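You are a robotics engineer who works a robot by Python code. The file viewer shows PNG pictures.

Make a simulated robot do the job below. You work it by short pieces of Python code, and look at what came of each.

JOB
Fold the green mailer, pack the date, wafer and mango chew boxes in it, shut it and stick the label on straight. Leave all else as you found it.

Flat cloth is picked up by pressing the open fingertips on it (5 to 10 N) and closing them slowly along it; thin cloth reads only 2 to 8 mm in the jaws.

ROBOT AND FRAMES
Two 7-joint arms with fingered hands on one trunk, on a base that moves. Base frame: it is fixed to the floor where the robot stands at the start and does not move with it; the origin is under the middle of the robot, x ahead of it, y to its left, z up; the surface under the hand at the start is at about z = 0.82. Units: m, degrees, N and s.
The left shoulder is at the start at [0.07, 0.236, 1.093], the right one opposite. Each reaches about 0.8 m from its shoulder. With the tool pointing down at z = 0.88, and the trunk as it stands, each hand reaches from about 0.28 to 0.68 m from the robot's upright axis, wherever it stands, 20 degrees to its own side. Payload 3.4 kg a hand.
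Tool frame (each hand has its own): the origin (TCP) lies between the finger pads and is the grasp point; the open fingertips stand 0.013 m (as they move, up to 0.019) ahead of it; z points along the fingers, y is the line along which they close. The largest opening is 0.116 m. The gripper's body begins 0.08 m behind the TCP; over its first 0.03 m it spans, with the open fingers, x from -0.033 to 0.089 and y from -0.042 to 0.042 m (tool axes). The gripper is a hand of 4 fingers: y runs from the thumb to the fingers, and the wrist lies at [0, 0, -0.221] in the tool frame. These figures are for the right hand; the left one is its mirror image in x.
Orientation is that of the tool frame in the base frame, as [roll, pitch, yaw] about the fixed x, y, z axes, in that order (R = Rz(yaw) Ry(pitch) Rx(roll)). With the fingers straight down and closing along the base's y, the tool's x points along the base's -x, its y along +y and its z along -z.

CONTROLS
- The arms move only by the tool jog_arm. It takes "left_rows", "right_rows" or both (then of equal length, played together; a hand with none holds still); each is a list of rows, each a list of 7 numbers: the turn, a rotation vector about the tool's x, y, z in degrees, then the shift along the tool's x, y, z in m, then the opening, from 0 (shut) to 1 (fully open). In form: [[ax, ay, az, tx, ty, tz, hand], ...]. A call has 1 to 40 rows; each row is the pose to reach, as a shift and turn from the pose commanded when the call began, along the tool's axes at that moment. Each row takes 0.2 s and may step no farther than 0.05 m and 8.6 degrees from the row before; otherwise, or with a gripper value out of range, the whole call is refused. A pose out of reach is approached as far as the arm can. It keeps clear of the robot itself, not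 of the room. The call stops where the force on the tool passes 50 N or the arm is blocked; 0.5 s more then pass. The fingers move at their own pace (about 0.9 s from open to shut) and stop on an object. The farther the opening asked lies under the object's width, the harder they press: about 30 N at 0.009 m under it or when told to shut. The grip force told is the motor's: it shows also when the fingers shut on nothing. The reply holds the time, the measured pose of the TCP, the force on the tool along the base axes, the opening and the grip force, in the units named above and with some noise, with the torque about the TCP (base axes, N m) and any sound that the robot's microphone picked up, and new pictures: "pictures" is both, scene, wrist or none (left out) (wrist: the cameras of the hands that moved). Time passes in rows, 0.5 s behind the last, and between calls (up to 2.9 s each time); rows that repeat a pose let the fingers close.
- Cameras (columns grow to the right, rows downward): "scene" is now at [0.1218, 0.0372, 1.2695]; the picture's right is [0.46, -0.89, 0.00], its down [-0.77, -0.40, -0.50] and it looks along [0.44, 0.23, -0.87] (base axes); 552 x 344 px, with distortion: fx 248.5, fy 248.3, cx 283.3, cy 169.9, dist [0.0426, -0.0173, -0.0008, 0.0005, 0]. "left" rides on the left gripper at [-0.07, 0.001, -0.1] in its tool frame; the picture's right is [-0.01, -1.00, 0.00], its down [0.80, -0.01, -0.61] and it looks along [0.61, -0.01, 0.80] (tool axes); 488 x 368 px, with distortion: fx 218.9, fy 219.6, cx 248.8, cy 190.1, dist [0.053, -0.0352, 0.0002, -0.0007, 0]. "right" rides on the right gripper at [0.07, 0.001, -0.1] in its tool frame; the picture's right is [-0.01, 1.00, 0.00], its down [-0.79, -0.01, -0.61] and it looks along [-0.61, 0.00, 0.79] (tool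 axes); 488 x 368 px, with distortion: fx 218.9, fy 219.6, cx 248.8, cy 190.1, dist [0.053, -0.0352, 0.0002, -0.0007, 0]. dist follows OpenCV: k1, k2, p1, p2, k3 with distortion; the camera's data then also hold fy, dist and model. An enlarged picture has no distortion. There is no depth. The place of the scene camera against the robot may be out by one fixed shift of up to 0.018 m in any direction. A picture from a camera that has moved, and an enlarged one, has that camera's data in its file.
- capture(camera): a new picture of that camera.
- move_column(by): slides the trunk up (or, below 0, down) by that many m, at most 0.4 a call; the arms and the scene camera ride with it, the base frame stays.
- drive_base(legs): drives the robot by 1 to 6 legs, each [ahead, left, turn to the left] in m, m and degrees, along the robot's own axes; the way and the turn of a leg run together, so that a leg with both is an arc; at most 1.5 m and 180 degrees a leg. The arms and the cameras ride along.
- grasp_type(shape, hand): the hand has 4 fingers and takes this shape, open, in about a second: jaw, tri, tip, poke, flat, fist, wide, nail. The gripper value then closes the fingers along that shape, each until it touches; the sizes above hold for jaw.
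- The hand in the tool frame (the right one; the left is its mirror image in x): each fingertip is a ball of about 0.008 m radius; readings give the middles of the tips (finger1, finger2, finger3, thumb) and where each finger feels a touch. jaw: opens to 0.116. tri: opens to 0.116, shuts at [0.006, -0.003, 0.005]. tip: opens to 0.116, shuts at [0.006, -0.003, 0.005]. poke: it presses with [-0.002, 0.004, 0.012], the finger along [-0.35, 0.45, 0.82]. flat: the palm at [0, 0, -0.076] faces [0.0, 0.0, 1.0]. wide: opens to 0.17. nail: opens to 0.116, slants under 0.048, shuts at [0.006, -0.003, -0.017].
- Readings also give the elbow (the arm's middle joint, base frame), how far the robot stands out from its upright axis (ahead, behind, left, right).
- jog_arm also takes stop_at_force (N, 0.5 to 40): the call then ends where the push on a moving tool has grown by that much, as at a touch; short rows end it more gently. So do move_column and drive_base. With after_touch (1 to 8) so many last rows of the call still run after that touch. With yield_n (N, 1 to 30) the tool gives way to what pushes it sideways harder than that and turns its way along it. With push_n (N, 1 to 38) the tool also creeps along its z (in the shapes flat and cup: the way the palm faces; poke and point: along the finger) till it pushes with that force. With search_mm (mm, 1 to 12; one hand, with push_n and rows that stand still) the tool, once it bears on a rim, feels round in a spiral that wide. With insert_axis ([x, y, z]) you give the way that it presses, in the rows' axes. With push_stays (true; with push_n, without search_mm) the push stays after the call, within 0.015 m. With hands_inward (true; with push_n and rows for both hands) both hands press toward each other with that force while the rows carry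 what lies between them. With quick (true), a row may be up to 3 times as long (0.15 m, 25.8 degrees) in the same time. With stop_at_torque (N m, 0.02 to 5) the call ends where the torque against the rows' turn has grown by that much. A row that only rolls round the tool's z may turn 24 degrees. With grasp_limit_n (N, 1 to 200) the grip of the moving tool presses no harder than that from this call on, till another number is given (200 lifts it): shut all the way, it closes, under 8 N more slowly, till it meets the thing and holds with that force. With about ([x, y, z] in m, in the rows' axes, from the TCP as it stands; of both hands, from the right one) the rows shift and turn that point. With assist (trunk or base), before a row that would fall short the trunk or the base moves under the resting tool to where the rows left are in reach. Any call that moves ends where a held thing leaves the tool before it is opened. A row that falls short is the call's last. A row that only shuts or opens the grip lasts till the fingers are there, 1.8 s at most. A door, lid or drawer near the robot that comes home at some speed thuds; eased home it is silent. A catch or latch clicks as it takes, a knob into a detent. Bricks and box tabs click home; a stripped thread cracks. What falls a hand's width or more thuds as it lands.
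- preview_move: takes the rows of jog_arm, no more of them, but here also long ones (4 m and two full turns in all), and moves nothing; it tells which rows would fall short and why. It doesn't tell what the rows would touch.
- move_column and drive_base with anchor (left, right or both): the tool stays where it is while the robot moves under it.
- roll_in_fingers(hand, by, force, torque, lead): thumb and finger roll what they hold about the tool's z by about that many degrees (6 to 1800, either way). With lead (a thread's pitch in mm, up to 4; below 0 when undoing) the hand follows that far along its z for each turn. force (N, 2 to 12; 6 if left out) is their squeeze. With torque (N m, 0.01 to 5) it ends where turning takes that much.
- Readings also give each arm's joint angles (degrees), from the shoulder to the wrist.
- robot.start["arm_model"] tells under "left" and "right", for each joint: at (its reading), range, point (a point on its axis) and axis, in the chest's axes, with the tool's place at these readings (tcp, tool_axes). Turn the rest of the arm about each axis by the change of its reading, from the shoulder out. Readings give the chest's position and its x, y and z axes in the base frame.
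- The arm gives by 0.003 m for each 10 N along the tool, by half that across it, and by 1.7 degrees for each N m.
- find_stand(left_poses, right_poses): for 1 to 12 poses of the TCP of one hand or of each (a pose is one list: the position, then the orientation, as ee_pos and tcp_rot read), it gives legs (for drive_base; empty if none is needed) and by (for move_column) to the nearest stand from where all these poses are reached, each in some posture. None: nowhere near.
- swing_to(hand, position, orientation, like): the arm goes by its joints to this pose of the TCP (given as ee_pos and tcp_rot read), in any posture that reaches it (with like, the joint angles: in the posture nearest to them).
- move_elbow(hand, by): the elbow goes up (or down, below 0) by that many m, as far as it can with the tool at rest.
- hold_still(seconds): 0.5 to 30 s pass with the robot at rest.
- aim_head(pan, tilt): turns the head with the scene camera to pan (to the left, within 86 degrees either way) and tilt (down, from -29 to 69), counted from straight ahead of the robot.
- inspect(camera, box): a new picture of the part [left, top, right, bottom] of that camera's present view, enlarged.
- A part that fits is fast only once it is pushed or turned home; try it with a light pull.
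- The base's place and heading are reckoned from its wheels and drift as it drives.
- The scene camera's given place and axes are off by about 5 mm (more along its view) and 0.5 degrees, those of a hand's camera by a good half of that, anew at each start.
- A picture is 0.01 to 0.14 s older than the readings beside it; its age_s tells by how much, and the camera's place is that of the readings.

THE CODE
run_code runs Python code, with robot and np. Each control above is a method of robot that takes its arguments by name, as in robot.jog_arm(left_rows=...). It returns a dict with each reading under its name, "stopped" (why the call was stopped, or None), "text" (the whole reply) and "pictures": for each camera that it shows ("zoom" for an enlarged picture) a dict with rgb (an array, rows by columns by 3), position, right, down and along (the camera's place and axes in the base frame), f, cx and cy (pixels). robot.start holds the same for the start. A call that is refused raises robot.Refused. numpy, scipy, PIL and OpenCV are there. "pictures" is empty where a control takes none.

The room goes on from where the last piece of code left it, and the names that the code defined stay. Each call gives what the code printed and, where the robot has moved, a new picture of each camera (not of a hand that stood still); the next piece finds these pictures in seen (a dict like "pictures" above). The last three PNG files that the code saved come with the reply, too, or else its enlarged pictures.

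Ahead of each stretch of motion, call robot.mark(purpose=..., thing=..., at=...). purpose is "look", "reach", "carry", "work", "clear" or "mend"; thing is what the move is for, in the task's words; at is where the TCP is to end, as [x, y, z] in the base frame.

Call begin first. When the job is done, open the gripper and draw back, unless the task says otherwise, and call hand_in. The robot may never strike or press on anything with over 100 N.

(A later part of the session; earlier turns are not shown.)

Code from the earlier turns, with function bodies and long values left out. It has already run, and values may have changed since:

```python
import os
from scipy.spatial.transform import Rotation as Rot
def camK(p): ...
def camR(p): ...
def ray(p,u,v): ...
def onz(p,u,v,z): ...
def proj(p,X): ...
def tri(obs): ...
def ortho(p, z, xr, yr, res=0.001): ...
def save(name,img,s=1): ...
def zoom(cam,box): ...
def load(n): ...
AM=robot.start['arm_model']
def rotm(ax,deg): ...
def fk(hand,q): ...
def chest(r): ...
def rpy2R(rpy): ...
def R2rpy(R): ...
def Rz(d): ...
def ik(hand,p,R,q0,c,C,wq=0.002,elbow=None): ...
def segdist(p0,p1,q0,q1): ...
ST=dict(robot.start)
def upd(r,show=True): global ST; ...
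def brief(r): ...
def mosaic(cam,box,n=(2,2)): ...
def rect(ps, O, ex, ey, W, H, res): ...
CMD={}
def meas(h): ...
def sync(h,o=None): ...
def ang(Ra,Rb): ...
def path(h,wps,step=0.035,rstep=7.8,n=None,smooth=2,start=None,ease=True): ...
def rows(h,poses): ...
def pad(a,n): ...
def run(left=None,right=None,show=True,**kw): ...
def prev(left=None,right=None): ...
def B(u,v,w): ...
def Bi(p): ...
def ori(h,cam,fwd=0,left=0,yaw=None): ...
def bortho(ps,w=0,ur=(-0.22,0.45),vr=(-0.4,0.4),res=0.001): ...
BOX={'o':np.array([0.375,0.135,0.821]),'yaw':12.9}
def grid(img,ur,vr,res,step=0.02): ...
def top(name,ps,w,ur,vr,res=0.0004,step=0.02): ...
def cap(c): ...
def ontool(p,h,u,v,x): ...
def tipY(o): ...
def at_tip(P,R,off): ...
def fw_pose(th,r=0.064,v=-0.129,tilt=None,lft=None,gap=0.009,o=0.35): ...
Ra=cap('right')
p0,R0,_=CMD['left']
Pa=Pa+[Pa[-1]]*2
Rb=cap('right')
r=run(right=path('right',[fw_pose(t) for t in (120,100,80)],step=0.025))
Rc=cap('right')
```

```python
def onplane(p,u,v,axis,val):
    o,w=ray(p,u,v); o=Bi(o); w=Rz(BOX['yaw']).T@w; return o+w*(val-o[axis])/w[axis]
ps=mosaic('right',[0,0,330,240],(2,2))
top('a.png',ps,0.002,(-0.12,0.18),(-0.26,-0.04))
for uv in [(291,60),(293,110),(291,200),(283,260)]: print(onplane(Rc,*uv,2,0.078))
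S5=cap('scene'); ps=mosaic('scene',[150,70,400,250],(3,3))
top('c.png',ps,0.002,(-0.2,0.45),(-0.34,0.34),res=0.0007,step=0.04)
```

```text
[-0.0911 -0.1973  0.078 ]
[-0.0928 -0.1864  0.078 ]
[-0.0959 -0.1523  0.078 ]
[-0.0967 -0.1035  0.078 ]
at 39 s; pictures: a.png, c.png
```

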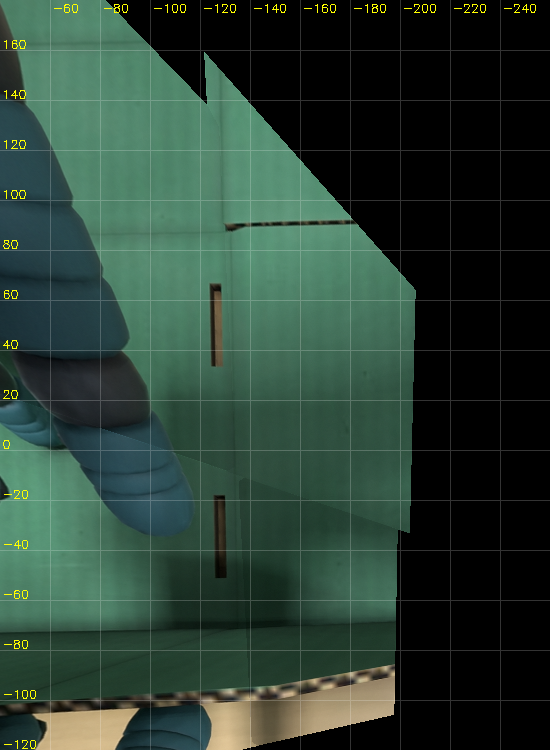

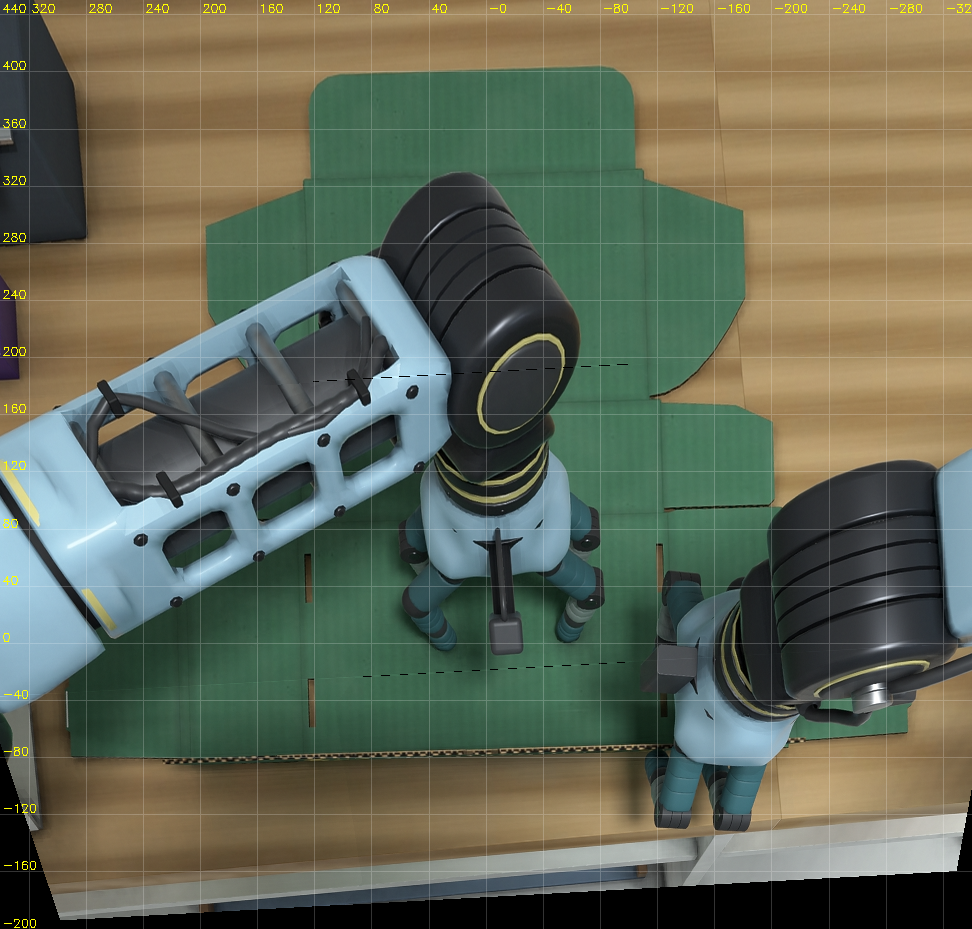

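```python
print(sorted(os.listdir('pics'))[-80:])
print('138 pose: top edge',[onplane(Rb,u/1.5,v/1.5,2,w) for (u,v) in [(392,340)] for w in (0.055,0.06,0.065)])
print('slots',[onplane(Rb,u/1.5,v/1.5,2,0.002) for (u,v) in [(133,245),(357,222)]], [onplane(Rc,u/1.5,v/1.5,2,0.002) for (u,v) in [(110,188),(269,196)]], [onplane(Ra,u/1.5,v/1.5,2,0.002) for (u,v) in [(122,187),(297,196)]])
```

```text
['040_right.json', '040_right.png', '041_zoom.json', '041_zoom.png', '042_zoom.json', '042_zoom.png', '043_zoom.json', '043_zoom.png', '044_zoom.json', '044_zoom.png', '045_zoom.json', '045_zoom.png', '047_left.json', '047_left.png', '047_right.json', '047_right.png', '047_scene.json', '047_scene.png', '049_left.json', '049_left.png', '049_right.json', '049_right.png', '049_scene.json', '049_scene.png', '052_right.json', '052_right.png', '053_left.json', '053_left.png', '053_right.json', '053_right.png', '053_scene.json', '053_scene.png', '055_right.json', '055_right.png', '057_right.json', '057_right.png', '058_left.json', '058_left.png', '058_right.json', '058_right.png', '058_scene.json', '058_scene.png', '061_right.json', '061_right.png', '063_right.json', '063_right.png', '064_left.json', '064_left.png', '064_right.json', '064_right.png', '064_scene.json', '064_scene.png', '065_zoom.json', '065_zoom.png', '066_zoom.json', '066_zoom.png', '067_zoom.json', '067_zoom.png', '068_zoom.json', '068_zoom.png', '069_scene.json', '069_scene.png', '070_zoom.json', '070_zoom.png', '071_zoom.json', '071_zoom.png', '072_zoom.json', '072_zoom.png', '073_zoom.json', '073_zoom.png', '074_zoom.json', '074_zoom.png', '075_zoom.json', '075_zoom.png', '076_zoom.json', '076_zoom.png', '077_zoom.json', '077_zoom.png', '078_zoom.json', '078_zoom.png']
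138 pose: top edge [array([-0.0221, -0.1194,  0.055 ]), array([-0.0204, -0.128 ,  0.06  ]), array([-0.0186, -0.1365,  0.065 ])]
slots [array([ 0.0666, -0.1256,  0.002 ]), array([-0.0184, -0.1271,  0.002 ])] [array([ 0.0662, -0.1263,  0.002 ]), array([-0.0179, -0.1273,  0.002 ])] [array([ 0.0592, -0.1269,  0.002 ]), array([-0.026, -0.126,  0.002])]
at 39 s; pictures: none, as the robot has not moved
```

```python
a=zoom('right',[160,190,240,250]); save('a.png',a['rgb'],2)
b=zoom('right',[275,190,355,250]); save('b.png',b['rgb'],2)
c_=zoom('right',[185,225,265,310]); save('c.png',c_['rgb'],2)
print(ST['right_fingertips'], ST['left_fingertips'])
```

```text
[[0.0184, 0.0265, -0.0156], [-0.0187, 0.0258, -0.015], [-0.0193, -0.0259, -0.0158], [0.0192, -0.0254, -0.015]] [[-0.0189, 0.0404, 0.0039], [0.0193, 0.0405, 0.0042], [0.0192, -0.0426, 0.0038], [-0.0183, -0.0433, 0.0037]]
at 39 s; pictures: a.png, b.png, c.png
```

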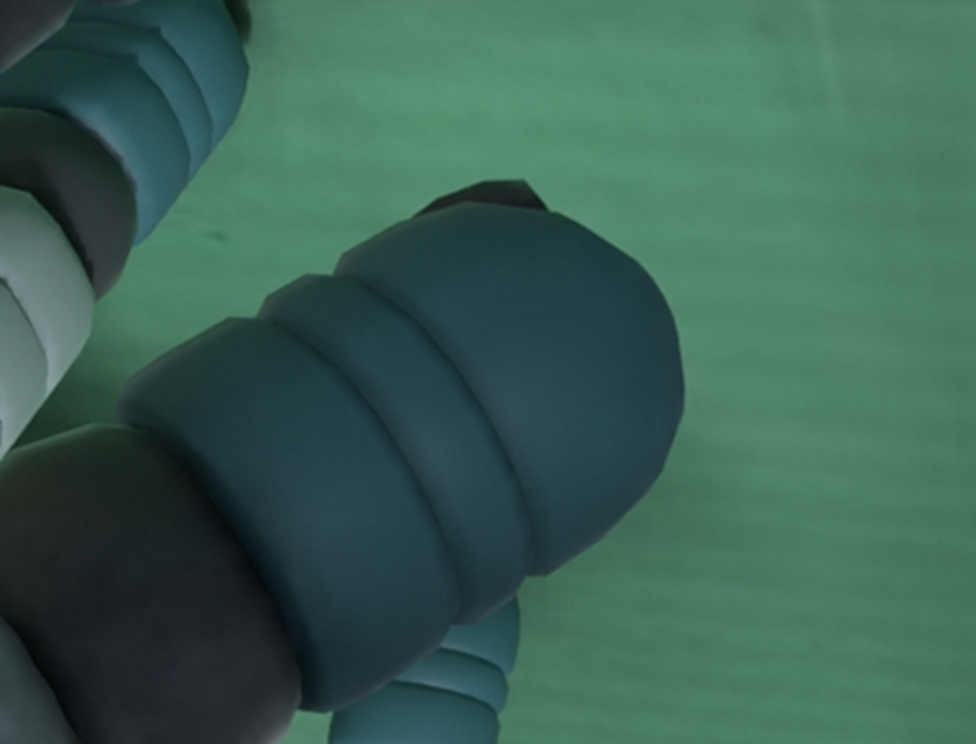

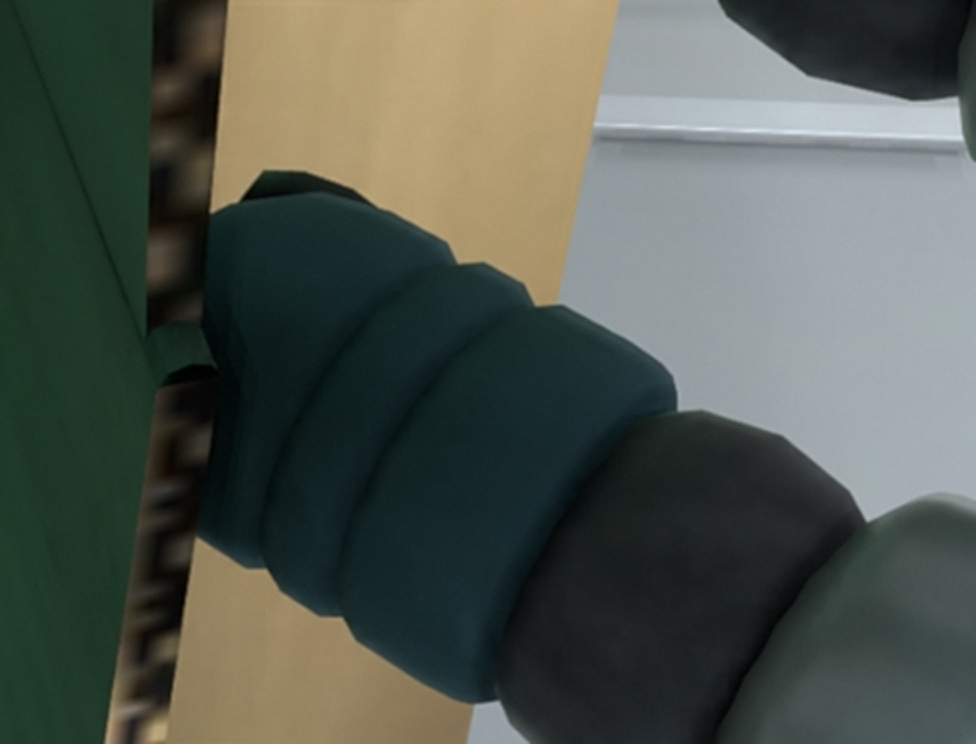

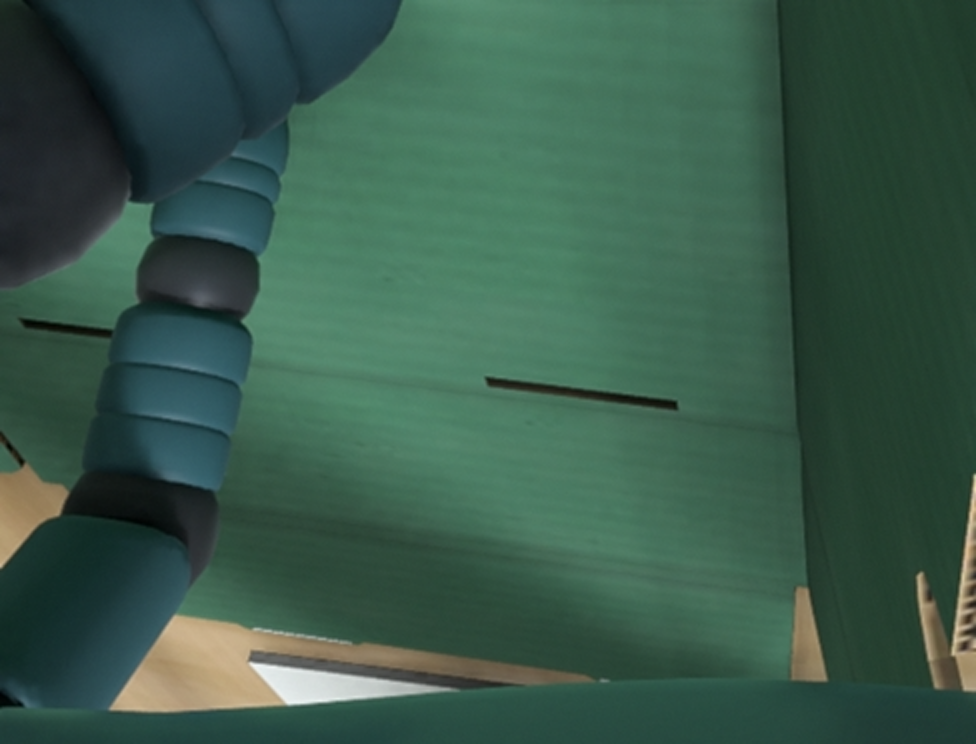

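```python
BOX={'o':B(0.004,-0.002,-0.001),'yaw':14.7}; print(BOX)
A_=0.080; Hh=0.077
def Rb_(): return Rz(BOX['yaw'])
def sheet(th):
    t=np.radians(th); return np.array([np.cos(t),0,np.sin(t)]),np.array([-np.sin(t),0,np.cos(t)])
def cage(th,r=0.16,v=-0.150,gap=0.011,gam=None,psi=None,o=0.35):
    rr,n=sheet(th); vv=np.array([0,1.,0])
    gam=np.interp(th,[0,30,90,145,160],[40,35,0,-42,-45]) if gam is None else gam
    psi=np.interp(th,[0,20,70,110,150],[0,0,22,22,5]) if psi is None else psi
    g=np.radians(gam); s=np.radians(psi)
    v2=np.cos(s)*vv-np.sin(s)*rr; x=np.cos(s)*rr+np.sin(s)*vv
    z=np.cos(g)*v2-np.sin(g)*n; R=Rb_()@np.array([x,np.cross(z,x),z]).T
    c=B(*(np.array([A_,v,0.002])+r*rr-gap*n))
    return (at_tip(c,R,[0,0.0256,-0.016]),R,o)
OLD=dict(BOX)
NEW={'o':BOX['o']+Rz(15.8)@np.array([-0.03,-0.10,0]),'yaw':15.8}
# left: to the pinch
Rl=ori('left',-270,fwd=15)
pin=B(-A_-0.05*np.cos(np.radians(71)),0.045,0.05)
Lp=path('left',[(CMD['left'][0]+[0,0,0.05],None,0.5),(B(-0.04,0.02,0.108),ori('left',-225,fwd=6),0.4),(pin-Rl[:,2]*0.058,Rl,0.4),(pin,Rl,0.4)],step=0.025)
BOX=NEW
c0=cage(12,v=-0.225)
Rp=path('right',[(CMD['right'][0]+[-0.005,0,0.04],None,None),(B(0.02,-0.16,0.14),ori('right',300,left=20),None),(c0[0]+[0,0,0.04],c0[1],None)],step=0.03,n=len(Lp))
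Rq=path('right',[c0,cage(12)]+[cage(t) for t in range(20,151,10)],start=Rp[-1])
BOX=OLD
r=prev(Lp,Rp)
r=prev(right=Rp[::3]+Rq)
```

```text
{'o': array([0.3793, 0.1339, 0.82  ]), 'yaw': 14.7}
18 rows: right hand would fall short: row 16, 17, 18 (row 16: the arm is stretched; short by 0.005 m and 1.0 degrees; no clear posture reaches the last pose from here; it does with the base 0.1 m ahead and 0.0 to the left and the trunk moved by -0.15; it does with the tool turned by [-13.0, -17.0, -21.0] degrees about the base axes; with assist the robot looks for a place from which the rows are in reach)
left fingertips at the last pose, as now bent (base frame): [[0.234, 0.163, 0.853], [0.244, 0.126, 0.853], [0.322, 0.146, 0.875], [0.313, 0.183, 0.875]]
right fingertips at the last pose, as now bent (base frame): [[0.687, -0.117, 0.889], [0.651, -0.127, 0.881], [0.634, -0.099, 0.921], [0.67, -0.088, 0.929]]
30 rows: right hand would fall short: row 7, 8, 9, 10, 11, 12, 21, 22, 23, 24, 25, 26, 27, 28, 29, 30 (row 7: the arm is stretched; short by 0.043 m and 12.0 degrees; another posture of the arm reaches the last pose; with assist the robot looks for a place from which the rows are in reach)
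right fingertips at the last pose, as now bent (base frame): [[0.352, -0.132, 0.921], [0.384, -0.126, 0.902], [0.373, -0.166, 0.871], [0.34, -0.171, 0.889]]
at 39 s; pictures: scene
```

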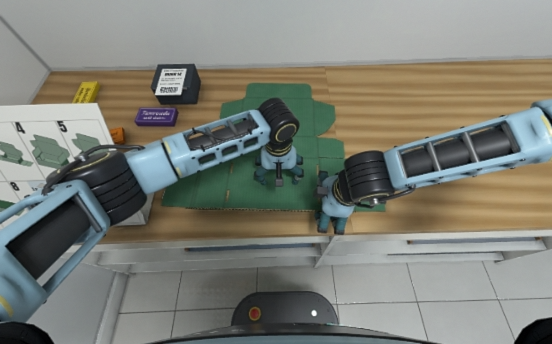

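```python
def jac(hand,q):
    p,R,P,A=fk(hand,q); return p,R,P,np.vstack([np.cross(A,p-P).T,A.T])
def track(hand,poses,q0,dz=0,shift=(0,0),cen=0.05,verbose=True,every=1):
    c,C=chest(ST); c=c+np.array([0,0,dz])+C@np.array([shift[0],shift[1],0])
    lim=np.array(AM[hand]['range']); mid=lim.mean(1); hw=(lim[:,1]-lim[:,0])/2
    q=np.array(q0,float); out=[]
    for k,(p,R,*_) in enumerate(poses):
        pl=C.T@(p-c); Rl=C.T@R
        for it in range(40):
            pp,RR,P,J=jac(hand,q); e=np.r_[pl-pp,Rot.from_matrix(Rl@RR.T).as_rotvec()*0.25]; J=J.copy(); J[3:]*=0.25
            x=(q-mid)/hw; w=1/(1+20*np.abs(x)**12); Jw=J*w
            Ji=(Jw.T)@np.linalg.inv(J@Jw.T+1e-4*np.eye(6))
            dq=Ji@e
            if it<12: dq=dq+(np.eye(7)-Ji@J)@(-cen*x**5*2)
            dq=dq/max(1,np.abs(dq).max()/0.2)
            q=np.clip(q+np.degrees(dq),lim[:,0],lim[:,1])
        pp,RR,P,J=jac(hand,q); e1=np.linalg.norm(pl-pp); e2=ang(RR,Rl); out.append((q.copy(),e1,e2,P@C.T+c))
        if verbose and k%every==0: print(k,q.round(),'err',round(e1*1000),round(e2),'elbow',Bi(C@P[3]+c).round(2),'wrist',Bi(C@P[5]+c).round(2))
    return out
def cage(th,r=0.16,v=-0.150,gap=0.011,gam=None,psi=None,o=0.35):
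    rr,n=sheet(th); vv=np.array([0,1.,0])
    gam=np.interp(th,[0,30,90,145,160],[42,38,0,-42,-45]) if gam is None else gam
    psi=np.interp(th,[0,15,45,75,110,150],[-25,-25,-5,18,22,5]) if psi is None else psi
    g=np.radians(gam); s=np.radians(psi)
    v2=np.cos(s)*vv-np.sin(s)*rr; x=np.cos(s)*rr+np.sin(s)*vv
    z=np.cos(g)*v2-np.sin(g)*n; R=Rb_()@np.array([x,np.cross(z,x),z]).T
    c=B(*(np.array([A_,v,0.002])+r*rr-gap*n))
    return (at_tip(c,R,[0,0.0256,-0.016]),R,o)
BOX=NEW
PP=[cage(t) for t in range(10,151,10)]
q=np.array(ST['right_joint angles'])
for dz in (0,-0.07):
    print('same branch',dz); o=track('right',Rp[::2]+PP,q,dz=dz,verbose=False)
    for t,x in zip(range(10,151,10),o[-15:]): print(t,x[0].round(),round(x[1]*1000),round(x[2]),Bi(x[3][3]).round(2))
print('other branch'); o=track('right',PP[:1]*3+PP,[50,20,-40,60,-40,-60,-60],dz=-0.07)
BOX=OLD
```

```text
same branch 0
10 [  58.   17.  -63.   11.  -49.   55. -112.] 2 0 [-0.11 -0.22  0.31]
20 [  49.   32.  -60.   41.  -49.   46. -113.] 0 0 [-0.15 -0.28  0.29]
30 [  44.   37.  -54.   52.  -50.   46. -123.] 0 0 [-0.17 -0.31  0.29]
40 [  38.   36.  -40.   54.  -52.   56. -137.] 0 0 [-0.18 -0.31  0.27]
50 [  32.   32.  -24.   55.  -63.   69. -147.] 0 0 [-0.19 -0.3   0.26]
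60 [  29.   27.   -8.   58.  -77.   83. -154.] 0 0 [-0.2  -0.28  0.24]
70 [  27.   26.   -3.   63.  -83.   92. -162.] 0 0 [-0.2  -0.28  0.24]
80 [  23.   27.   -1.   70.  -84.   96. -169.] 0 0 [-0.22 -0.29  0.23]
90 [  19.   22.    7.   75.  -90.  104. -172.] 1 4 [-0.23 -0.27  0.21]
100 [  16.   23.    8.   80.  -90.  108. -172.] 2 12 [-0.24 -0.27  0.21]
110 [  12.   26.    7.   86.  -90.  109. -172.] 3 20 [-0.26 -0.28  0.21]
120 [   9.   26.    7.   87.  -90.  112. -172.] 4 31 [-0.27 -0.29  0.21]
130 [   7.   29.    4.   89.  -90.  112. -172.] 6 43 [-0.28 -0.3   0.21]
140 [   4.   35.   -1.   92.  -90.  108. -172.] 7 55 [-0.3  -0.32  0.22]
150 [   0.   40.   -6.   96.  -90.  100. -172.] 8 66 [-0.31 -0.34  0.23]
same branch -0.07
10 [  69.    9.  -66.    2.  -48.   68. -113.] 68 12 [-0.08 -0.18  0.28]
20 [  71.    6.  -62.    2.  -44.   76. -130.] 125 25 [-0.08 -0.17  0.3 ]
30 [  74.    5.  -59.    2.  -44.   85. -145.] 152 33 [-0.07 -0.16  0.31]
40 [  74.    8.  -56.    2.  -43.   93. -159.] 135 33 [-0.07 -0.18  0.31]
50 [  75.   10.  -52.    2.  -47.  100. -172.] 119 32 [-0.07 -0.19  0.32]
60 [  79.   13.  -35.    2.  -71.  103. -172.] 104 20 [-0.07 -0.21  0.34]
70 [  83.   15.  -26.    2.  -86.  106. -172.] 110 13 [-0.07 -0.22  0.36]
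80 [  86.   14.  -29.    2.  -89.  110. -172.] 126 17 [-0.07 -0.21  0.38]
90 [  88.   12.  -33.    2.  -90.  113. -172.] 147 24 [-0.07 -0.2   0.39]
100 [  90.    8.  -40.    2.  -89.  115. -172.] 171 32 [-0.07 -0.18  0.39]
110 [  94.   -1.  -48.    2.  -89.  115. -172.] 222 39 [-0.07 -0.14  0.41]
120 [  94.   -8.  -54.    2.  -88.  115. -172.] 264 47 [-0.08 -0.1   0.41]
130 [  99.  -23.  -62.    2.  -90.  115. -172.] 336 56 [-0.11 -0.03  0.42]
140 [  93.  -23.  -69.    2.  -89.  113. -172.] 320 64 [-0.1  -0.03  0.39]
150 [  86.  -23.  -74.    2.  -89.  108. -172.] 310 73 [-0.1  -0.03  0.36]
other branch
0 [ 62.  36. -79.  47. -45.  44. -92.] err 0 0 elbow [-0.13 -0.3   0.27] wrist [ 0.15 -0.28  0.16]
1 [ 61.  36. -77.  47. -46.  45. -92.] err 0 0 elbow [-0.13 -0.3   0.26] wrist [ 0.15 -0.28  0.16]
2 [ 61.  36. -76.  47. -48.  45. -91.] err 0 0 elbow [-0.13 -0.3   0.26] wrist [ 0.15 -0.28  0.16]
3 [ 60.  36. -74.  47. -49.  45. -91.] err 0 0 elbow [-0.13 -0.3   0.26] wrist [ 0.15 -0.28  0.16]
4 [ 56.  43. -69.  59. -48.  41. -99.] err 0 0 elbow [-0.15 -0.33  0.26] wrist [ 0.13 -0.28  0.17]
5 [  51.   47.  -62.   67.  -48.   42. -111.] err 0 0 elbow [-0.17 -0.35  0.25] wrist [ 0.12 -0.29  0.18]
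6 [  44.   47.  -50.   68.  -46.   50. -127.] err 0 0 elbow [-0.19 -0.35  0.24] wrist [ 0.11 -0.31  0.18]
7 [  37.   45.  -36.   69.  -51.   61. -138.] err 0 0 elbow [-0.2  -0.34  0.22] wrist [ 0.1  -0.32  0.19]
8 [  32.   40.  -21.   70.  -62.   75. -145.] err 0 0 elbow [-0.2  -0.33  0.2 ] wrist [ 0.1  -0.33  0.2 ]
9 [  29.   35.   -9.   74.  -73.   88. -151.] err 0 0 elbow [-0.21 -0.31  0.19] wrist [ 0.1  -0.34  0.22]
10 [  25.   33.   -3.   79.  -77.   95. -158.] err 0 0 elbow [-0.22 -0.31  0.18] wrist [ 0.08 -0.34  0.23]
11 [  21.   31.    2.   84.  -78.  100. -165.] err 0 0 elbow [-0.23 -0.31  0.17] wrist [ 0.07 -0.34  0.23]
12 [  19.   27.    8.   88.  -83.  108. -172.] err 0 0 elbow [-0.24 -0.29  0.15] wrist [ 0.05 -0.34  0.23]
13 [  16.   24.   12.   93.  -88.  115. -172.] err 2 8 elbow [-0.25 -0.28  0.14] wrist [ 0.04 -0.34  0.24]
14 [  13.   26.   11.   95.  -85.  115. -172.] err 8 19 elbow [-0.26 -0.29  0.14] wrist [ 0.03 -0.34  0.23]
15 [  10.   28.    9.   97.  -85.  115. -172.] err 13 31 elbow [-0.27 -0.3   0.14] wrist [ 0.02 -0.33  0.22]
16 [   7.   31.    6.  100.  -87.  115. -172.] err 11 44 elbow [-0.28 -0.31  0.14] wrist [ 0.01 -0.32  0.22]
17 [   2.   35.    4.  104.  -90.  112. -172.] err 7 56 elbow [-0.31 -0.32  0.15] wrist [-0.01 -0.31  0.21]
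at 39 s; pictures: none, as the robot has not moved
```

```python
def cage(th,r=0.16,v=-0.150,gap=0.011,gam=None,psi=None,o=0.35):
    rr,n=sheet(th); vv=np.array([0,1.,0])
    gam=np.interp(th,[0,30,90,145,160],[42,38,0,-42,-45]) if gam is None else gam
    psi=np.interp(th,[0,15,45,75,110,150],[-25,-25,-5,18,22,5]) if psi is None else psi
    g=np.radians(gam); s=np.radians(psi)
    v2=np.cos(s)*vv-np.sin(s)*rr; x=-(np.cos(s)*rr+np.sin(s)*vv)
    z=np.cos(g)*v2-np.sin(g)*n; R=Rb_()@np.array([x,np.cross(z,x),z]).T
    c=B(*(np.array([A_,v,0.002])+r*rr-gap*n))
    return (at_tip(c,R,[0,-0.0256,-0.016]),R,o)
NEW={'o':OLD['o']+Rz(15.8)@np.array([-0.035,-0.10,0]),'yaw':15.8}
BOX=NEW
c0=cage(10,r=0.135,v=-0.225)
Rp=path('right',[(CMD['right'][0]+[-0.005,0,0.04],None,None),(B(0.04,-0.15,0.14),ori('right',230,left=20,fwd=12),None),(c0[0]+[0,0,0.04],c0[1],None)],step=0.03,n=len(Lp))
PP=[c0]+[cage(t) for t in range(10,151,10)]
o=track('right',Rp[::2]+PP,q)
Rq=path('right',PP,start=Rp[-1])
BOX=OLD
r=prev(Lp,Rp)
r=prev(right=Rp[::3]+Rq)
```

```text
0 [  79.   45. -113.  125. -125.   60.   94.] err 0 0 elbow [-0.13 -0.34  0.39] wrist [-0.09 -0.06  0.28]
1 [  77.   54. -104.  128. -119.   63.   91.] err 0 0 elbow [-0.16 -0.37  0.4 ] wrist [-0.07 -0.09  0.31]
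2 [  75.   65.  -97.  125. -110.   59.   88.] err 0 0 elbow [-0.2 -0.4  0.4] wrist [-0.04 -0.15  0.33]
3 [  73.   71.  -91.  120. -100.   56.   86.] err 0 0 elbow [-0.23 -0.41  0.41] wrist [-0.02 -0.2   0.34]
4 [ 69.  71. -87. 109. -89.  52.  84.] err 0 0 elbow [-0.23 -0.41  0.4 ] wrist [ 0.02 -0.25  0.33]
5 [ 65.  66. -84.  96. -77.  49.  82.] err 0 0 elbow [-0.21 -0.4   0.39] wrist [ 0.05 -0.28  0.3 ]
6 [ 60.  61. -80.  82. -65.  47.  80.] err 0 0 elbow [-0.2  -0.39  0.37] wrist [ 0.08 -0.31  0.27]
7 [ 56.  53. -76.  66. -54.  48.  78.] err 0 0 elbow [-0.18 -0.37  0.34] wrist [ 0.1  -0.33  0.24]
8 [ 54.  43. -71.  47. -46.  51.  77.] err 0 0 elbow [-0.15 -0.33  0.32] wrist [ 0.13 -0.35  0.2 ]
9 [ 55.  27. -67.  17. -42.  59.  65.] err 0 0 elbow [-0.12 -0.26  0.3 ] wrist [ 0.13 -0.35  0.16]
10 [ 56.  22. -69.  21. -45.  52.  71.] err 0 0 elbow [-0.11 -0.24  0.3 ] wrist [ 0.15 -0.28  0.16]
11 [ 50.  34. -65.  44. -44.  43.  66.] err 0 0 elbow [-0.14 -0.29  0.3 ] wrist [ 0.13 -0.28  0.17]
12 [ 46.  40. -61.  54. -43.  43.  55.] err 0 0 elbow [-0.16 -0.32  0.29] wrist [ 0.12 -0.29  0.18]
13 [ 42.  41. -54.  56. -39.  51.  39.] err 0 0 elbow [-0.18 -0.33  0.29] wrist [ 0.11 -0.31  0.18]
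14 [ 40.  43. -51.  57. -38.  60.  26.] err 0 0 elbow [-0.18 -0.33  0.29] wrist [ 0.1  -0.32  0.19]
15 [ 40.  45. -50.  60. -39.  67.  16.] err 0 0 elbow [-0.19 -0.34  0.29] wrist [ 0.1  -0.33  0.2 ]
16 [ 40.  49. -50.  65. -41.  71.   8.] err 0 0 elbow [-0.2  -0.36  0.3 ] wrist [ 0.1  -0.34  0.22]
17 [ 38.  54. -50.  71. -42.  73.  -0.] err 0 0 elbow [-0.21 -0.37  0.31] wrist [ 0.08 -0.34  0.23]
18 [ 35.  57. -50.  77. -41.  74. -10.] err 0 0 elbow [-0.22 -0.38  0.32] wrist [ 0.07 -0.34  0.23]
19 [ 34.  61. -50.  81. -42.  75. -18.] err 0 0 elbow [-0.24 -0.39  0.32] wrist [ 0.05 -0.34  0.23]
20 [ 32.  64. -51.  86. -44.  75. -26.] err 0 0 elbow [-0.25 -0.4   0.33] wrist [ 0.04 -0.34  0.24]
21 [ 31.  65. -52.  87. -45.  77. -38.] err 0 0 elbow [-0.25 -0.4   0.33] wrist [ 0.03 -0.34  0.23]
22 [ 30.  66. -54.  88. -48.  79. -49.] err 0 0 elbow [-0.25 -0.4   0.33] wrist [ 0.02 -0.33  0.22]
23 [ 30.  67. -56.  91. -54.  77. -58.] err 0 0 elbow [-0.26 -0.4   0.34] wrist [ 0.01 -0.33  0.21]
24 [ 28.  68. -58.  94. -58.  73. -68.] err 0 0 elbow [-0.26 -0.41  0.34] wrist [-0.01 -0.32  0.2 ]
18 rows: every row is in reach
left fingertips at the last pose, as now bent (base frame): [[0.234, 0.163, 0.853], [0.244, 0.126, 0.853], [0.322, 0.146, 0.875], [0.313, 0.183, 0.875]]
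right fingertips at the last pose, as now bent (base frame): [[0.621, -0.095, 0.913], [0.658, -0.101, 0.919], [0.66, -0.133, 0.878], [0.623, -0.126, 0.871]]
32 rows: every row is in reach
right fingertips at the last pose, as now bent (base frame): [[0.368, -0.167, 0.871], [0.336, -0.173, 0.89], [0.347, -0.133, 0.921], [0.379, -0.127, 0.902]]
at 39 s; pictures: scene
```

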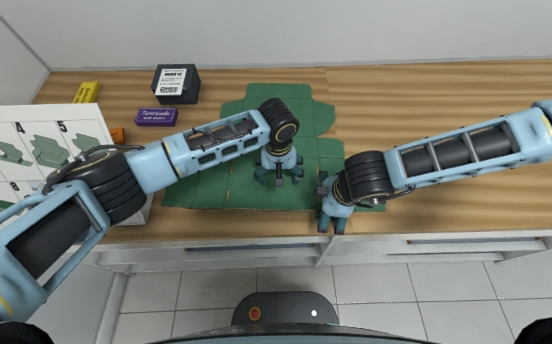

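```python
robot.mark(purpose='reach', thing='green mailer: front wall and lid wing', at=pin.tolist())
r=run(Lp,Rp)
```

```text
t=43.9 stopped=None
 left: p=[0.2756, 0.1559, 0.8696] rpy=[-164.9, 0.1, -75.1] F=[-0.2, 0.1, 0.6] M=[0.02, -0.02, 0.01] open=0.0471 grip=0.1 q=[59.5, 36.2, -98.7, 123.4, 39.0, -82.9, -87.6] elb=[0.1174, 0.425, 1.1432]
 right: p=[0.6424, -0.1016, 0.886] rpy=[126.4, 9.3, 170.4] F=[-0.2, -0.8, 0.3] M=[-0.01, -0.02, -0.03] open=0.0405 grip=0.0 q=[63.5, 42.8, -93.8, 43.5, -21.0, 47.7, 69.4] elb=[0.3325, -0.3222, 1.1618]
 left joints allow a turn about the tool's z of: [120.0, -330.0]
 right joints allow a turn about the tool's z of: [110.0, -250.0]
  err left [ 0.8  2.9 -0.4] 0.2
  err right [-1.4  0.2  0.4] 0.3
at 44 s; pictures: scene, right, left
```

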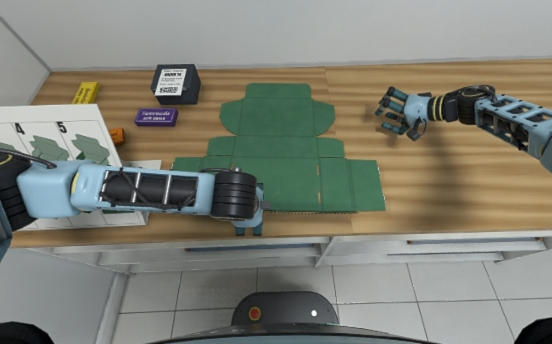

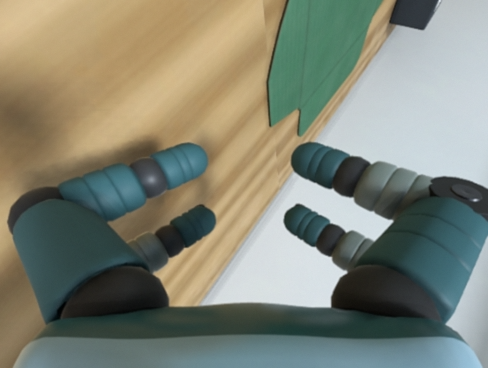

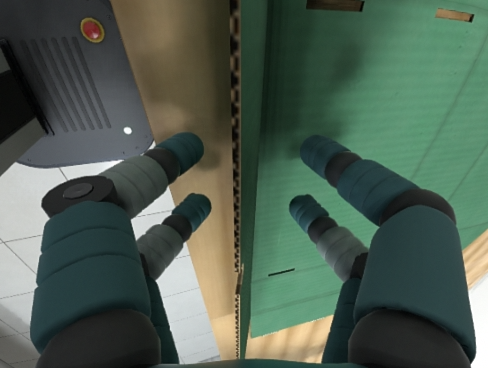

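```python
ps=mosaic('scene',[150,70,400,250],(3,3))
top('c.png',ps,0.003,(-0.14,0.42),(-0.32,0.32),res=0.0006,step=0.04)
hb=Bi(CMD['left'][0]); Rrel=Rb_().T@CMD['left'][1]
robot.mark(purpose='carry', thing='green mailer: tilt it so the lid comes off the counter', at=(NEW['o']+Rz(15.8)@(hb+[0,0,0.04])).tolist())
r=run(left=[(CMD['left'][0],CMD['left'][1],0.0)],grasp_limit_n=18)
p0,R0,_=CMD['left']
BOX=NEW
Lp=path('left',[(p0+[0,0,0.015],Rb_()@rotm([1,0,0],-2)@Rz(OLD['yaw']).T@R0,0),(B(*(hb+[0,0,0.04])),Rb_()@rotm([1,0,0],-7)@Rrel,0)],step=0.015,rstep=3)
r=run(left=Lp)
```

```text
t=46.9 stopped=None
 left: p=[0.2757, 0.156, 0.8695] rpy=[-164.8, -0.1, -74.9] F=[0.0, 0.3, 0.2] M=[-0.13, -0.02, 0.13] open=0.0034 grip=18.6 q=[59.4, 36.3, -98.7, 123.5, 38.9, -82.8, -87.4] elb=[0.1202, 0.4233, 1.1412]
 right: p=[0.6424, -0.1012, 0.8862] rpy=[126.4, 9.3, 170.4] F=[0.5, -0.6, -0.3] M=[0.02, 0.0, -0.03] open=0.0405 grip=0.0 q=[63.5, 42.8, -93.8, 43.5, -21.0, 47.8, 69.4] elb=[0.3325, -0.3222, 1.1618]
 left_mean force: [-0.06, 0.13, -0.07]
 left_touch: [[-0.018, 0.0038, 0.0039], [0.0197, 0.0056, 0.0008], [0.0181, 0.0022, 0.0047], [-0.0185, 0.0009, 0.0028]]
 right_mean force: [0.0, 0.01, -0.06]
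 left joints allow a turn about the tool's z of: [120.0, -330.0]
  err left [ 0.9  3.  -0.5] 0.5
t=49.4 stopped=None
 left: p=[0.2696, 0.0451, 0.9072] rpy=[-165.0, -6.9, -74.2] F=[0.2, 0.3, -0.6] M=[0.1, 0.02, -0.01] open=0.0035 grip=17.8 q=[59.1, 19.0, -95.3, 121.6, 40.9, -89.2, -76.3] elb=[0.1657, 0.3561, 1.122]
 right: p=[0.6424, -0.1015, 0.8859] rpy=[126.4, 9.3, 170.4] F=[-0.4, -0.3, 0.1] M=[-0.03, 0.02, -0.02] open=0.0405 grip=0.0 q=[63.9, 43.3, -94.0, 44.5, -21.2, 47.4, 69.9] elb=[0.3248, -0.323, 1.1637]
 left_touch: [[-0.0176, 0.0027, 0.0032], [0.0192, 0.0054, 0.0016], [0.0181, 0.0027, 0.0037], [-0.0184, -0.0001, 0.0036]]
 left joints allow a turn about the tool's z of: [140.0, -260.0]
  err left [ 1.6 -0.2 -2.8] 0.1
at 49 s; pictures: scene, left, c.png
```

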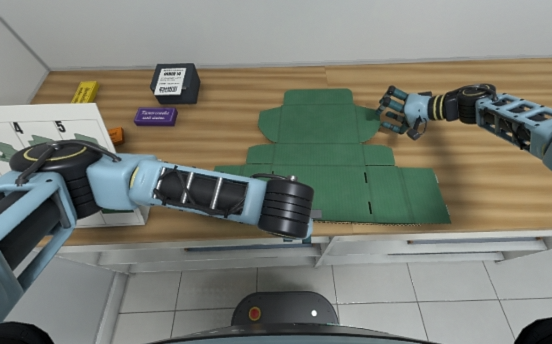

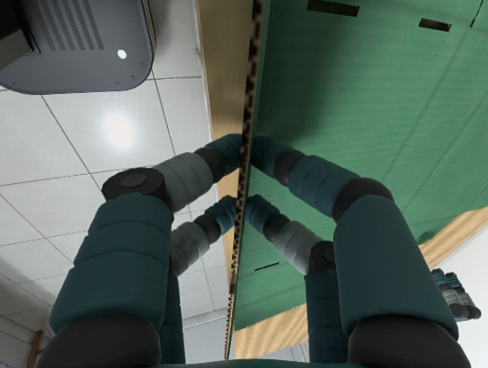

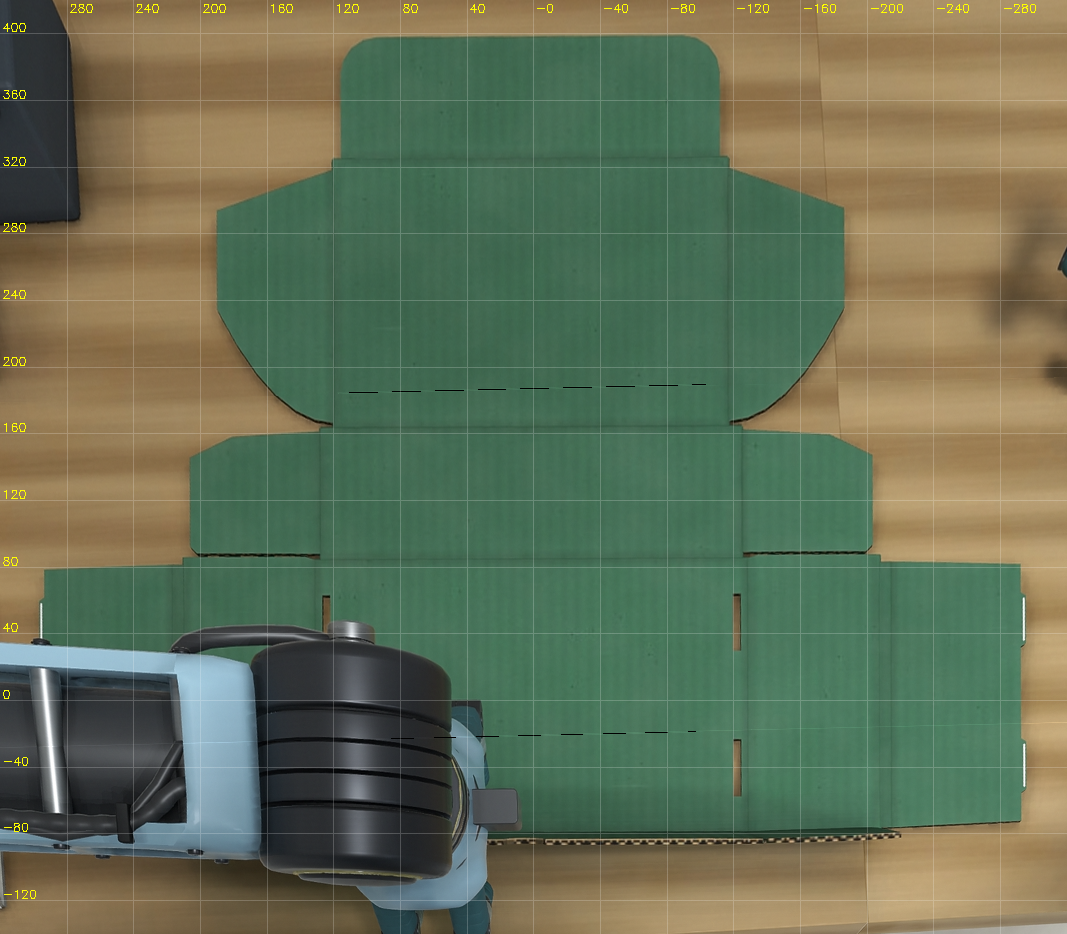

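```python
Za=zoom('scene',[340,85,432,150]); save('a.png',Za['rgb'],1.5)
Rr=cap('right'); save('b.png',Rr['rgb'],2)
```

```text
at 49 s; pictures: a.png, b.png
```

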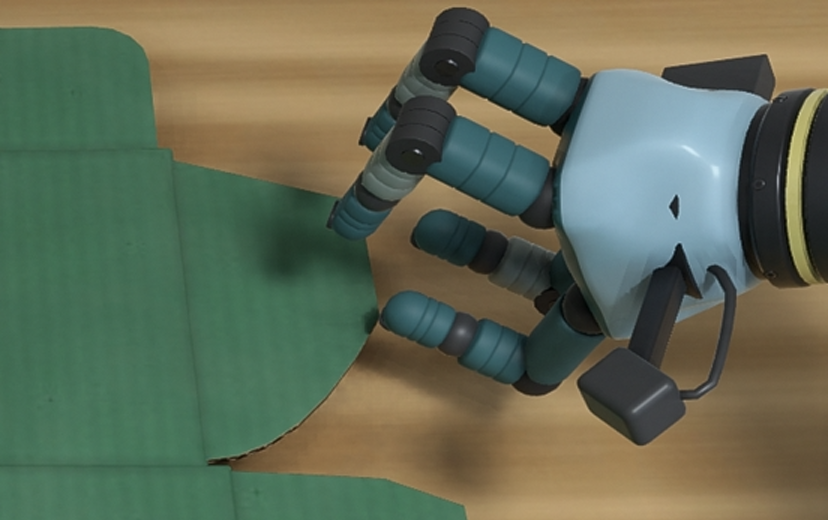

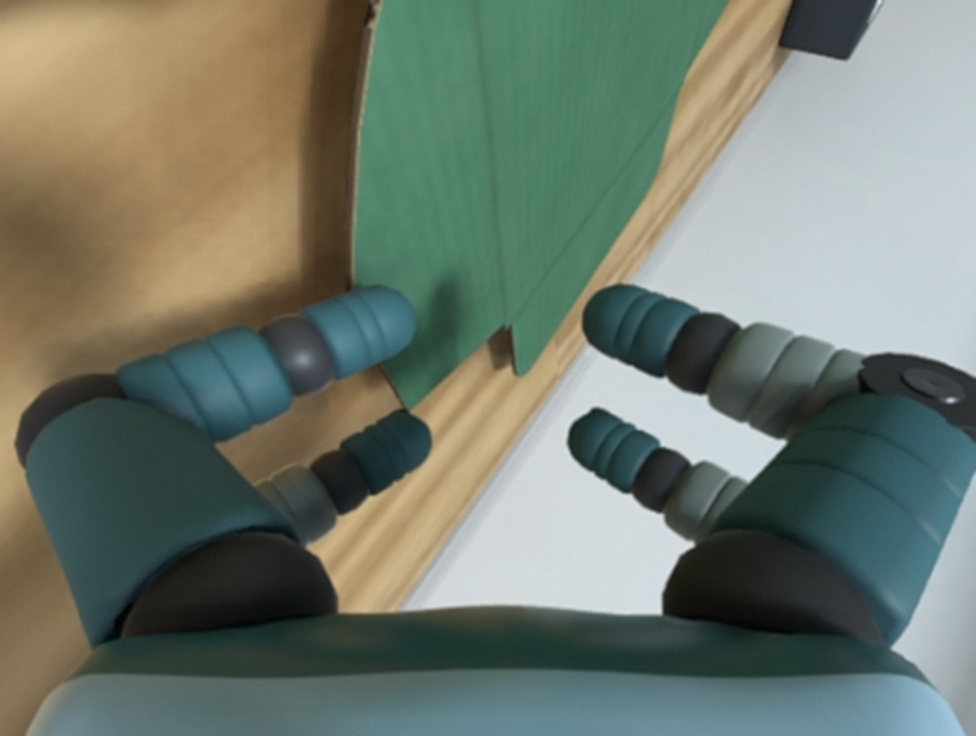

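```python
def tipsB(h):
    p,R=meas(h); return np.array([Bi(p+R@np.array(t)) for t in ST[h+'_fingertips']])
print(tipsB('right'))
for n,a,b in [('wing far corner',(357,202),(409,410)),('lid corner',(173,150),(510,326)),('thumb tip',(402,313),(385,318))]:
    X,res=tri([(Za,a[0]/1.5,a[1]/1.5),(Rr,b[0]/2,b[1]/2)]); print(n,Bi(X),res)
for w in (0.025,0.035,0.045):
    print(w,[onplane(Za,u/1.5,v/1.5,2,w).round(3) for u,v in [(380,320),(335,395),(208,462)]],[onplane(Rr,u/2,v/2,2,w).round(3) for u,v in [(356,280),(360,140),(378,20)]])
print(Bi(c0[0]+c0[1]@[0.019,-0.0256,-0.016]),Bi(c0[0]+c0[1]@[-0.019,-0.0256,-0.016]),Bi(c0[0]+c0[1]@[0.019,-0.066,-0.047]))
c1=cage(10);print(Bi(c1[0]+c1[1]@[0.019,-0.0256,-0.016]),Bi(c1[0]+c1[1]@[-0.019,-0.0256,-0.016]),Bi(c1[0]+c1[1]@[0.019,-0.066,-0.047]),Bi(c1[0]+c1[1]@[0.089,0,-0.08]))
```

```text
[[ 0.2045 -0.1854  0.0931]
 [ 0.2377 -0.2011  0.0982]
 [ 0.2308 -0.2325  0.0577]
 [ 0.1969 -0.2154  0.0514]]
wing far corner [ 0.273  -0.2181  0.0295] [0.0035 0.0035]
lid corner [ 0.3029 -0.1514  0.0265] [0.0036 0.0036]
thumb tip [ 0.197  -0.2138  0.0532] [0.003 0.003]
0.025 [array([ 0.221, -0.221,  0.025]), array([ 0.185, -0.198,  0.025]), array([ 0.155, -0.146,  0.025])] [array([ 0.208, -0.204,  0.025]), array([ 0.18 , -0.185,  0.025]), array([ 0.164, -0.169,  0.025])]
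0.035 [array([ 0.213, -0.216,  0.035]), array([ 0.178, -0.193,  0.035]), array([ 0.147, -0.142,  0.035])] [array([ 0.198, -0.208,  0.035]), array([ 0.173, -0.191,  0.035]), array([ 0.159, -0.177,  0.035])]
0.045 [array([ 0.204, -0.211,  0.045]), array([ 0.17 , -0.188,  0.045]), array([ 0.14 , -0.139,  0.045])] [array([ 0.188, -0.211,  0.045]), array([ 0.166, -0.197,  0.045]), array([ 0.154, -0.185,  0.045])]
[ 0.1979 -0.217   0.0116] [ 0.2318 -0.233   0.0176] [ 0.179  -0.2621 -0.0023]
[ 0.2225 -0.142   0.016 ] [ 0.2564 -0.158   0.0219] [ 0.2036 -0.1871  0.002 ] [ 0.1362 -0.1413  0.0628]
at 49 s; pictures: none, as the robot has not moved
```

```python
ps=mosaic('scene',[200,80,460,240],(3,3))
top('c.png',ps,0.03,(-0.14,0.42),(-0.34,0.30),res=0.0006,step=0.04)
```

```text
at 49 s; pictures: c.png
```

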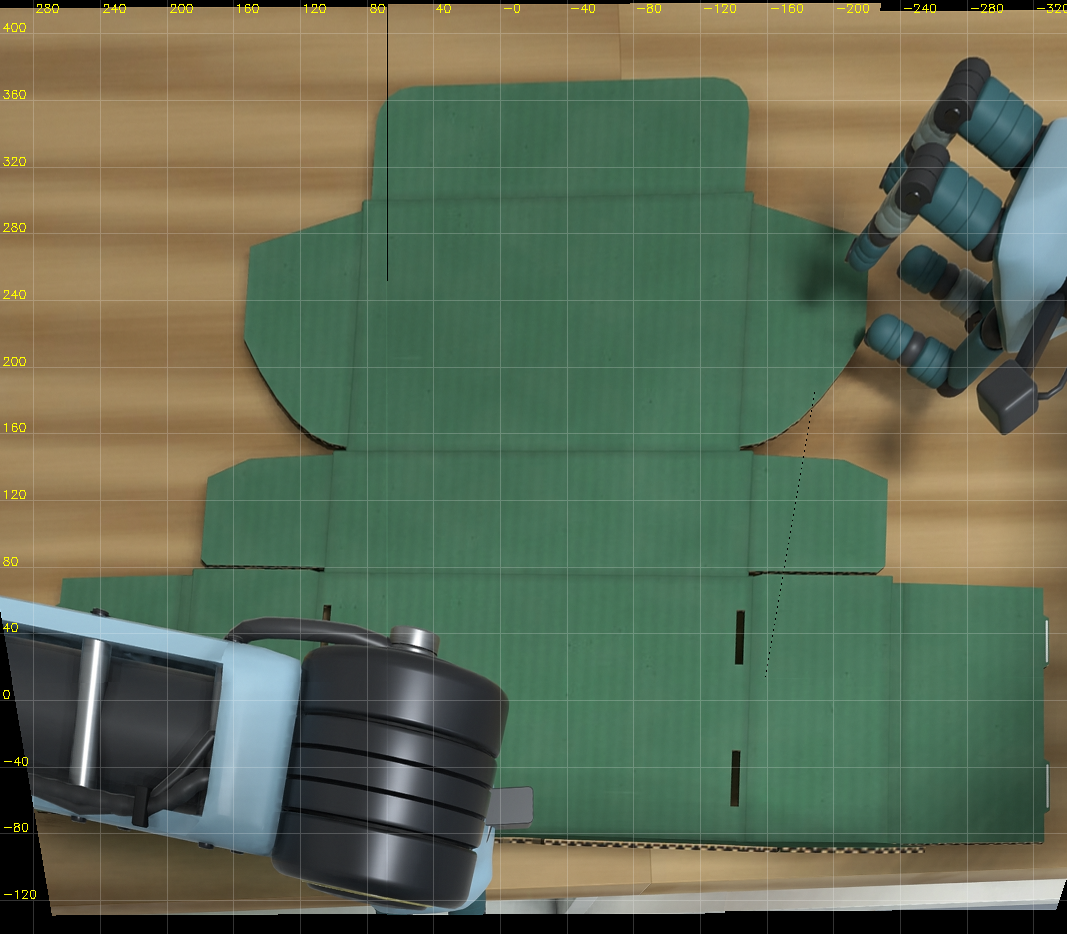

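```python
def handpts(pose,o=0.04):
    p,R=pose[:2]; y=0.0056+o/2
    P={'t+':[[s*0.019,y,-0.016] for s in(1,-1)],'t-':[[s*0.019,-y,-0.016] for s in(1,-1)],'k+':[[s*0.019,y+0.04,-0.047] for s in(1,-1)],'k-':[[s*0.019,-y-0.04,-0.047] for s in(1,-1)],'cam':[[0.089,0,-0.08]]}
    for k,v in P.items(): print(' ',k,[Bi(p+R@np.array(x)).round(3).tolist() for x in v])
def entry(u,v,w,gam=55,psi=-25):
    p,R,o=cage(0,gam=gam,psi=psi); return (at_tip(B(u,v,w),R,[0,-0.0256,-0.016]),R,o)
e0=entry(0.205,-0.247,0.045,gam=50); e1=entry(0.205,-0.245,0.0165); e2=entry(0.232,-0.176,0.0165)
for e in (e1,e2): handpts(e)
P=path('right',[e0,e1,e2],step=0.012)
prev(right=P)
robot.mark(purpose='reach', thing='green mailer: lid wing', at=e2[0].tolist())
r=run(right=P,stop_at_force=8)
```

```text
t+ [[0.206, -0.199, 0.046], [0.24, -0.215, 0.046]]
  t- [[0.188, -0.237, 0.016], [0.222, -0.253, 0.016]]
  k+ [[0.212, -0.185, 0.094], [0.246, -0.201, 0.094]]
  k- [[0.166, -0.283, 0.019], [0.201, -0.299, 0.019]]
  cam [[0.118, -0.222, 0.084]]
  t+ [[0.233, -0.13, 0.046], [0.267, -0.146, 0.046]]
  t- [[0.215, -0.168, 0.016], [0.249, -0.184, 0.016]]
  k+ [[0.239, -0.116, 0.094], [0.273, -0.132, 0.094]]
  k- [[0.193, -0.214, 0.019], [0.228, -0.23, 0.019]]
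  cam [[0.145, -0.153, 0.084]]
13 rows: right hand would fall short: row 10, 11, 12, 13 (row 10: the arm is stretched; short by 0.011 m and 0.0 degrees; the last pose is in reach with the trunk moved by -0.05 m; with assist the robot looks for a place from which the rows are in reach)
right fingertips at the last pose, as now bent (base frame): [[0.632, -0.033, 0.867], [0.67, -0.039, 0.867], [0.663, -0.081, 0.837], [0.626, -0.075, 0.836]]
t=53.9 stopped=None
 left: p=[0.2695, 0.0455, 0.9072] rpy=[-165.0, -6.9, -74.3] F=[-0.4, 0.0, 0.5] M=[0.1, 0.04, 0.03] open=0.0029 grip=18.3 q=[59.1, 18.9, -95.4, 121.6, 40.8, -89.2, -76.3] elb=[0.1657, 0.3568, 1.1249]
 right: p=[0.6445, -0.0856, 0.8389] rpy=[145.1, -0.1, 170.7] F=[-0.3, -1.1, 0.3] M=[0.01, 0.05, -0.01] open=0.0405 grip=0.1 q=[66.8, 19.9, -107.1, 12.1, -29.8, 59.5, 86.3] elb=[0.3461, -0.2169, 1.1496]
 left_touch: [[-0.0182, 0.0018, 0.004], [0.0188, 0.0065, 0.0013], [0.0178, 0.0023, 0.0033], [-0.0194, -0.001, 0.0037]]
 right hand out of reach, approached as far as the arm can: row 10 (row 10: the arm is stretched; short by 0.011 m and 0.0 degrees)
 right joints allow a turn about the tool's z of: [80.0, -260.0]
  err right [ -4.4 -37.4   0.8] 0.2
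at 54 s; pictures: scene, right
```

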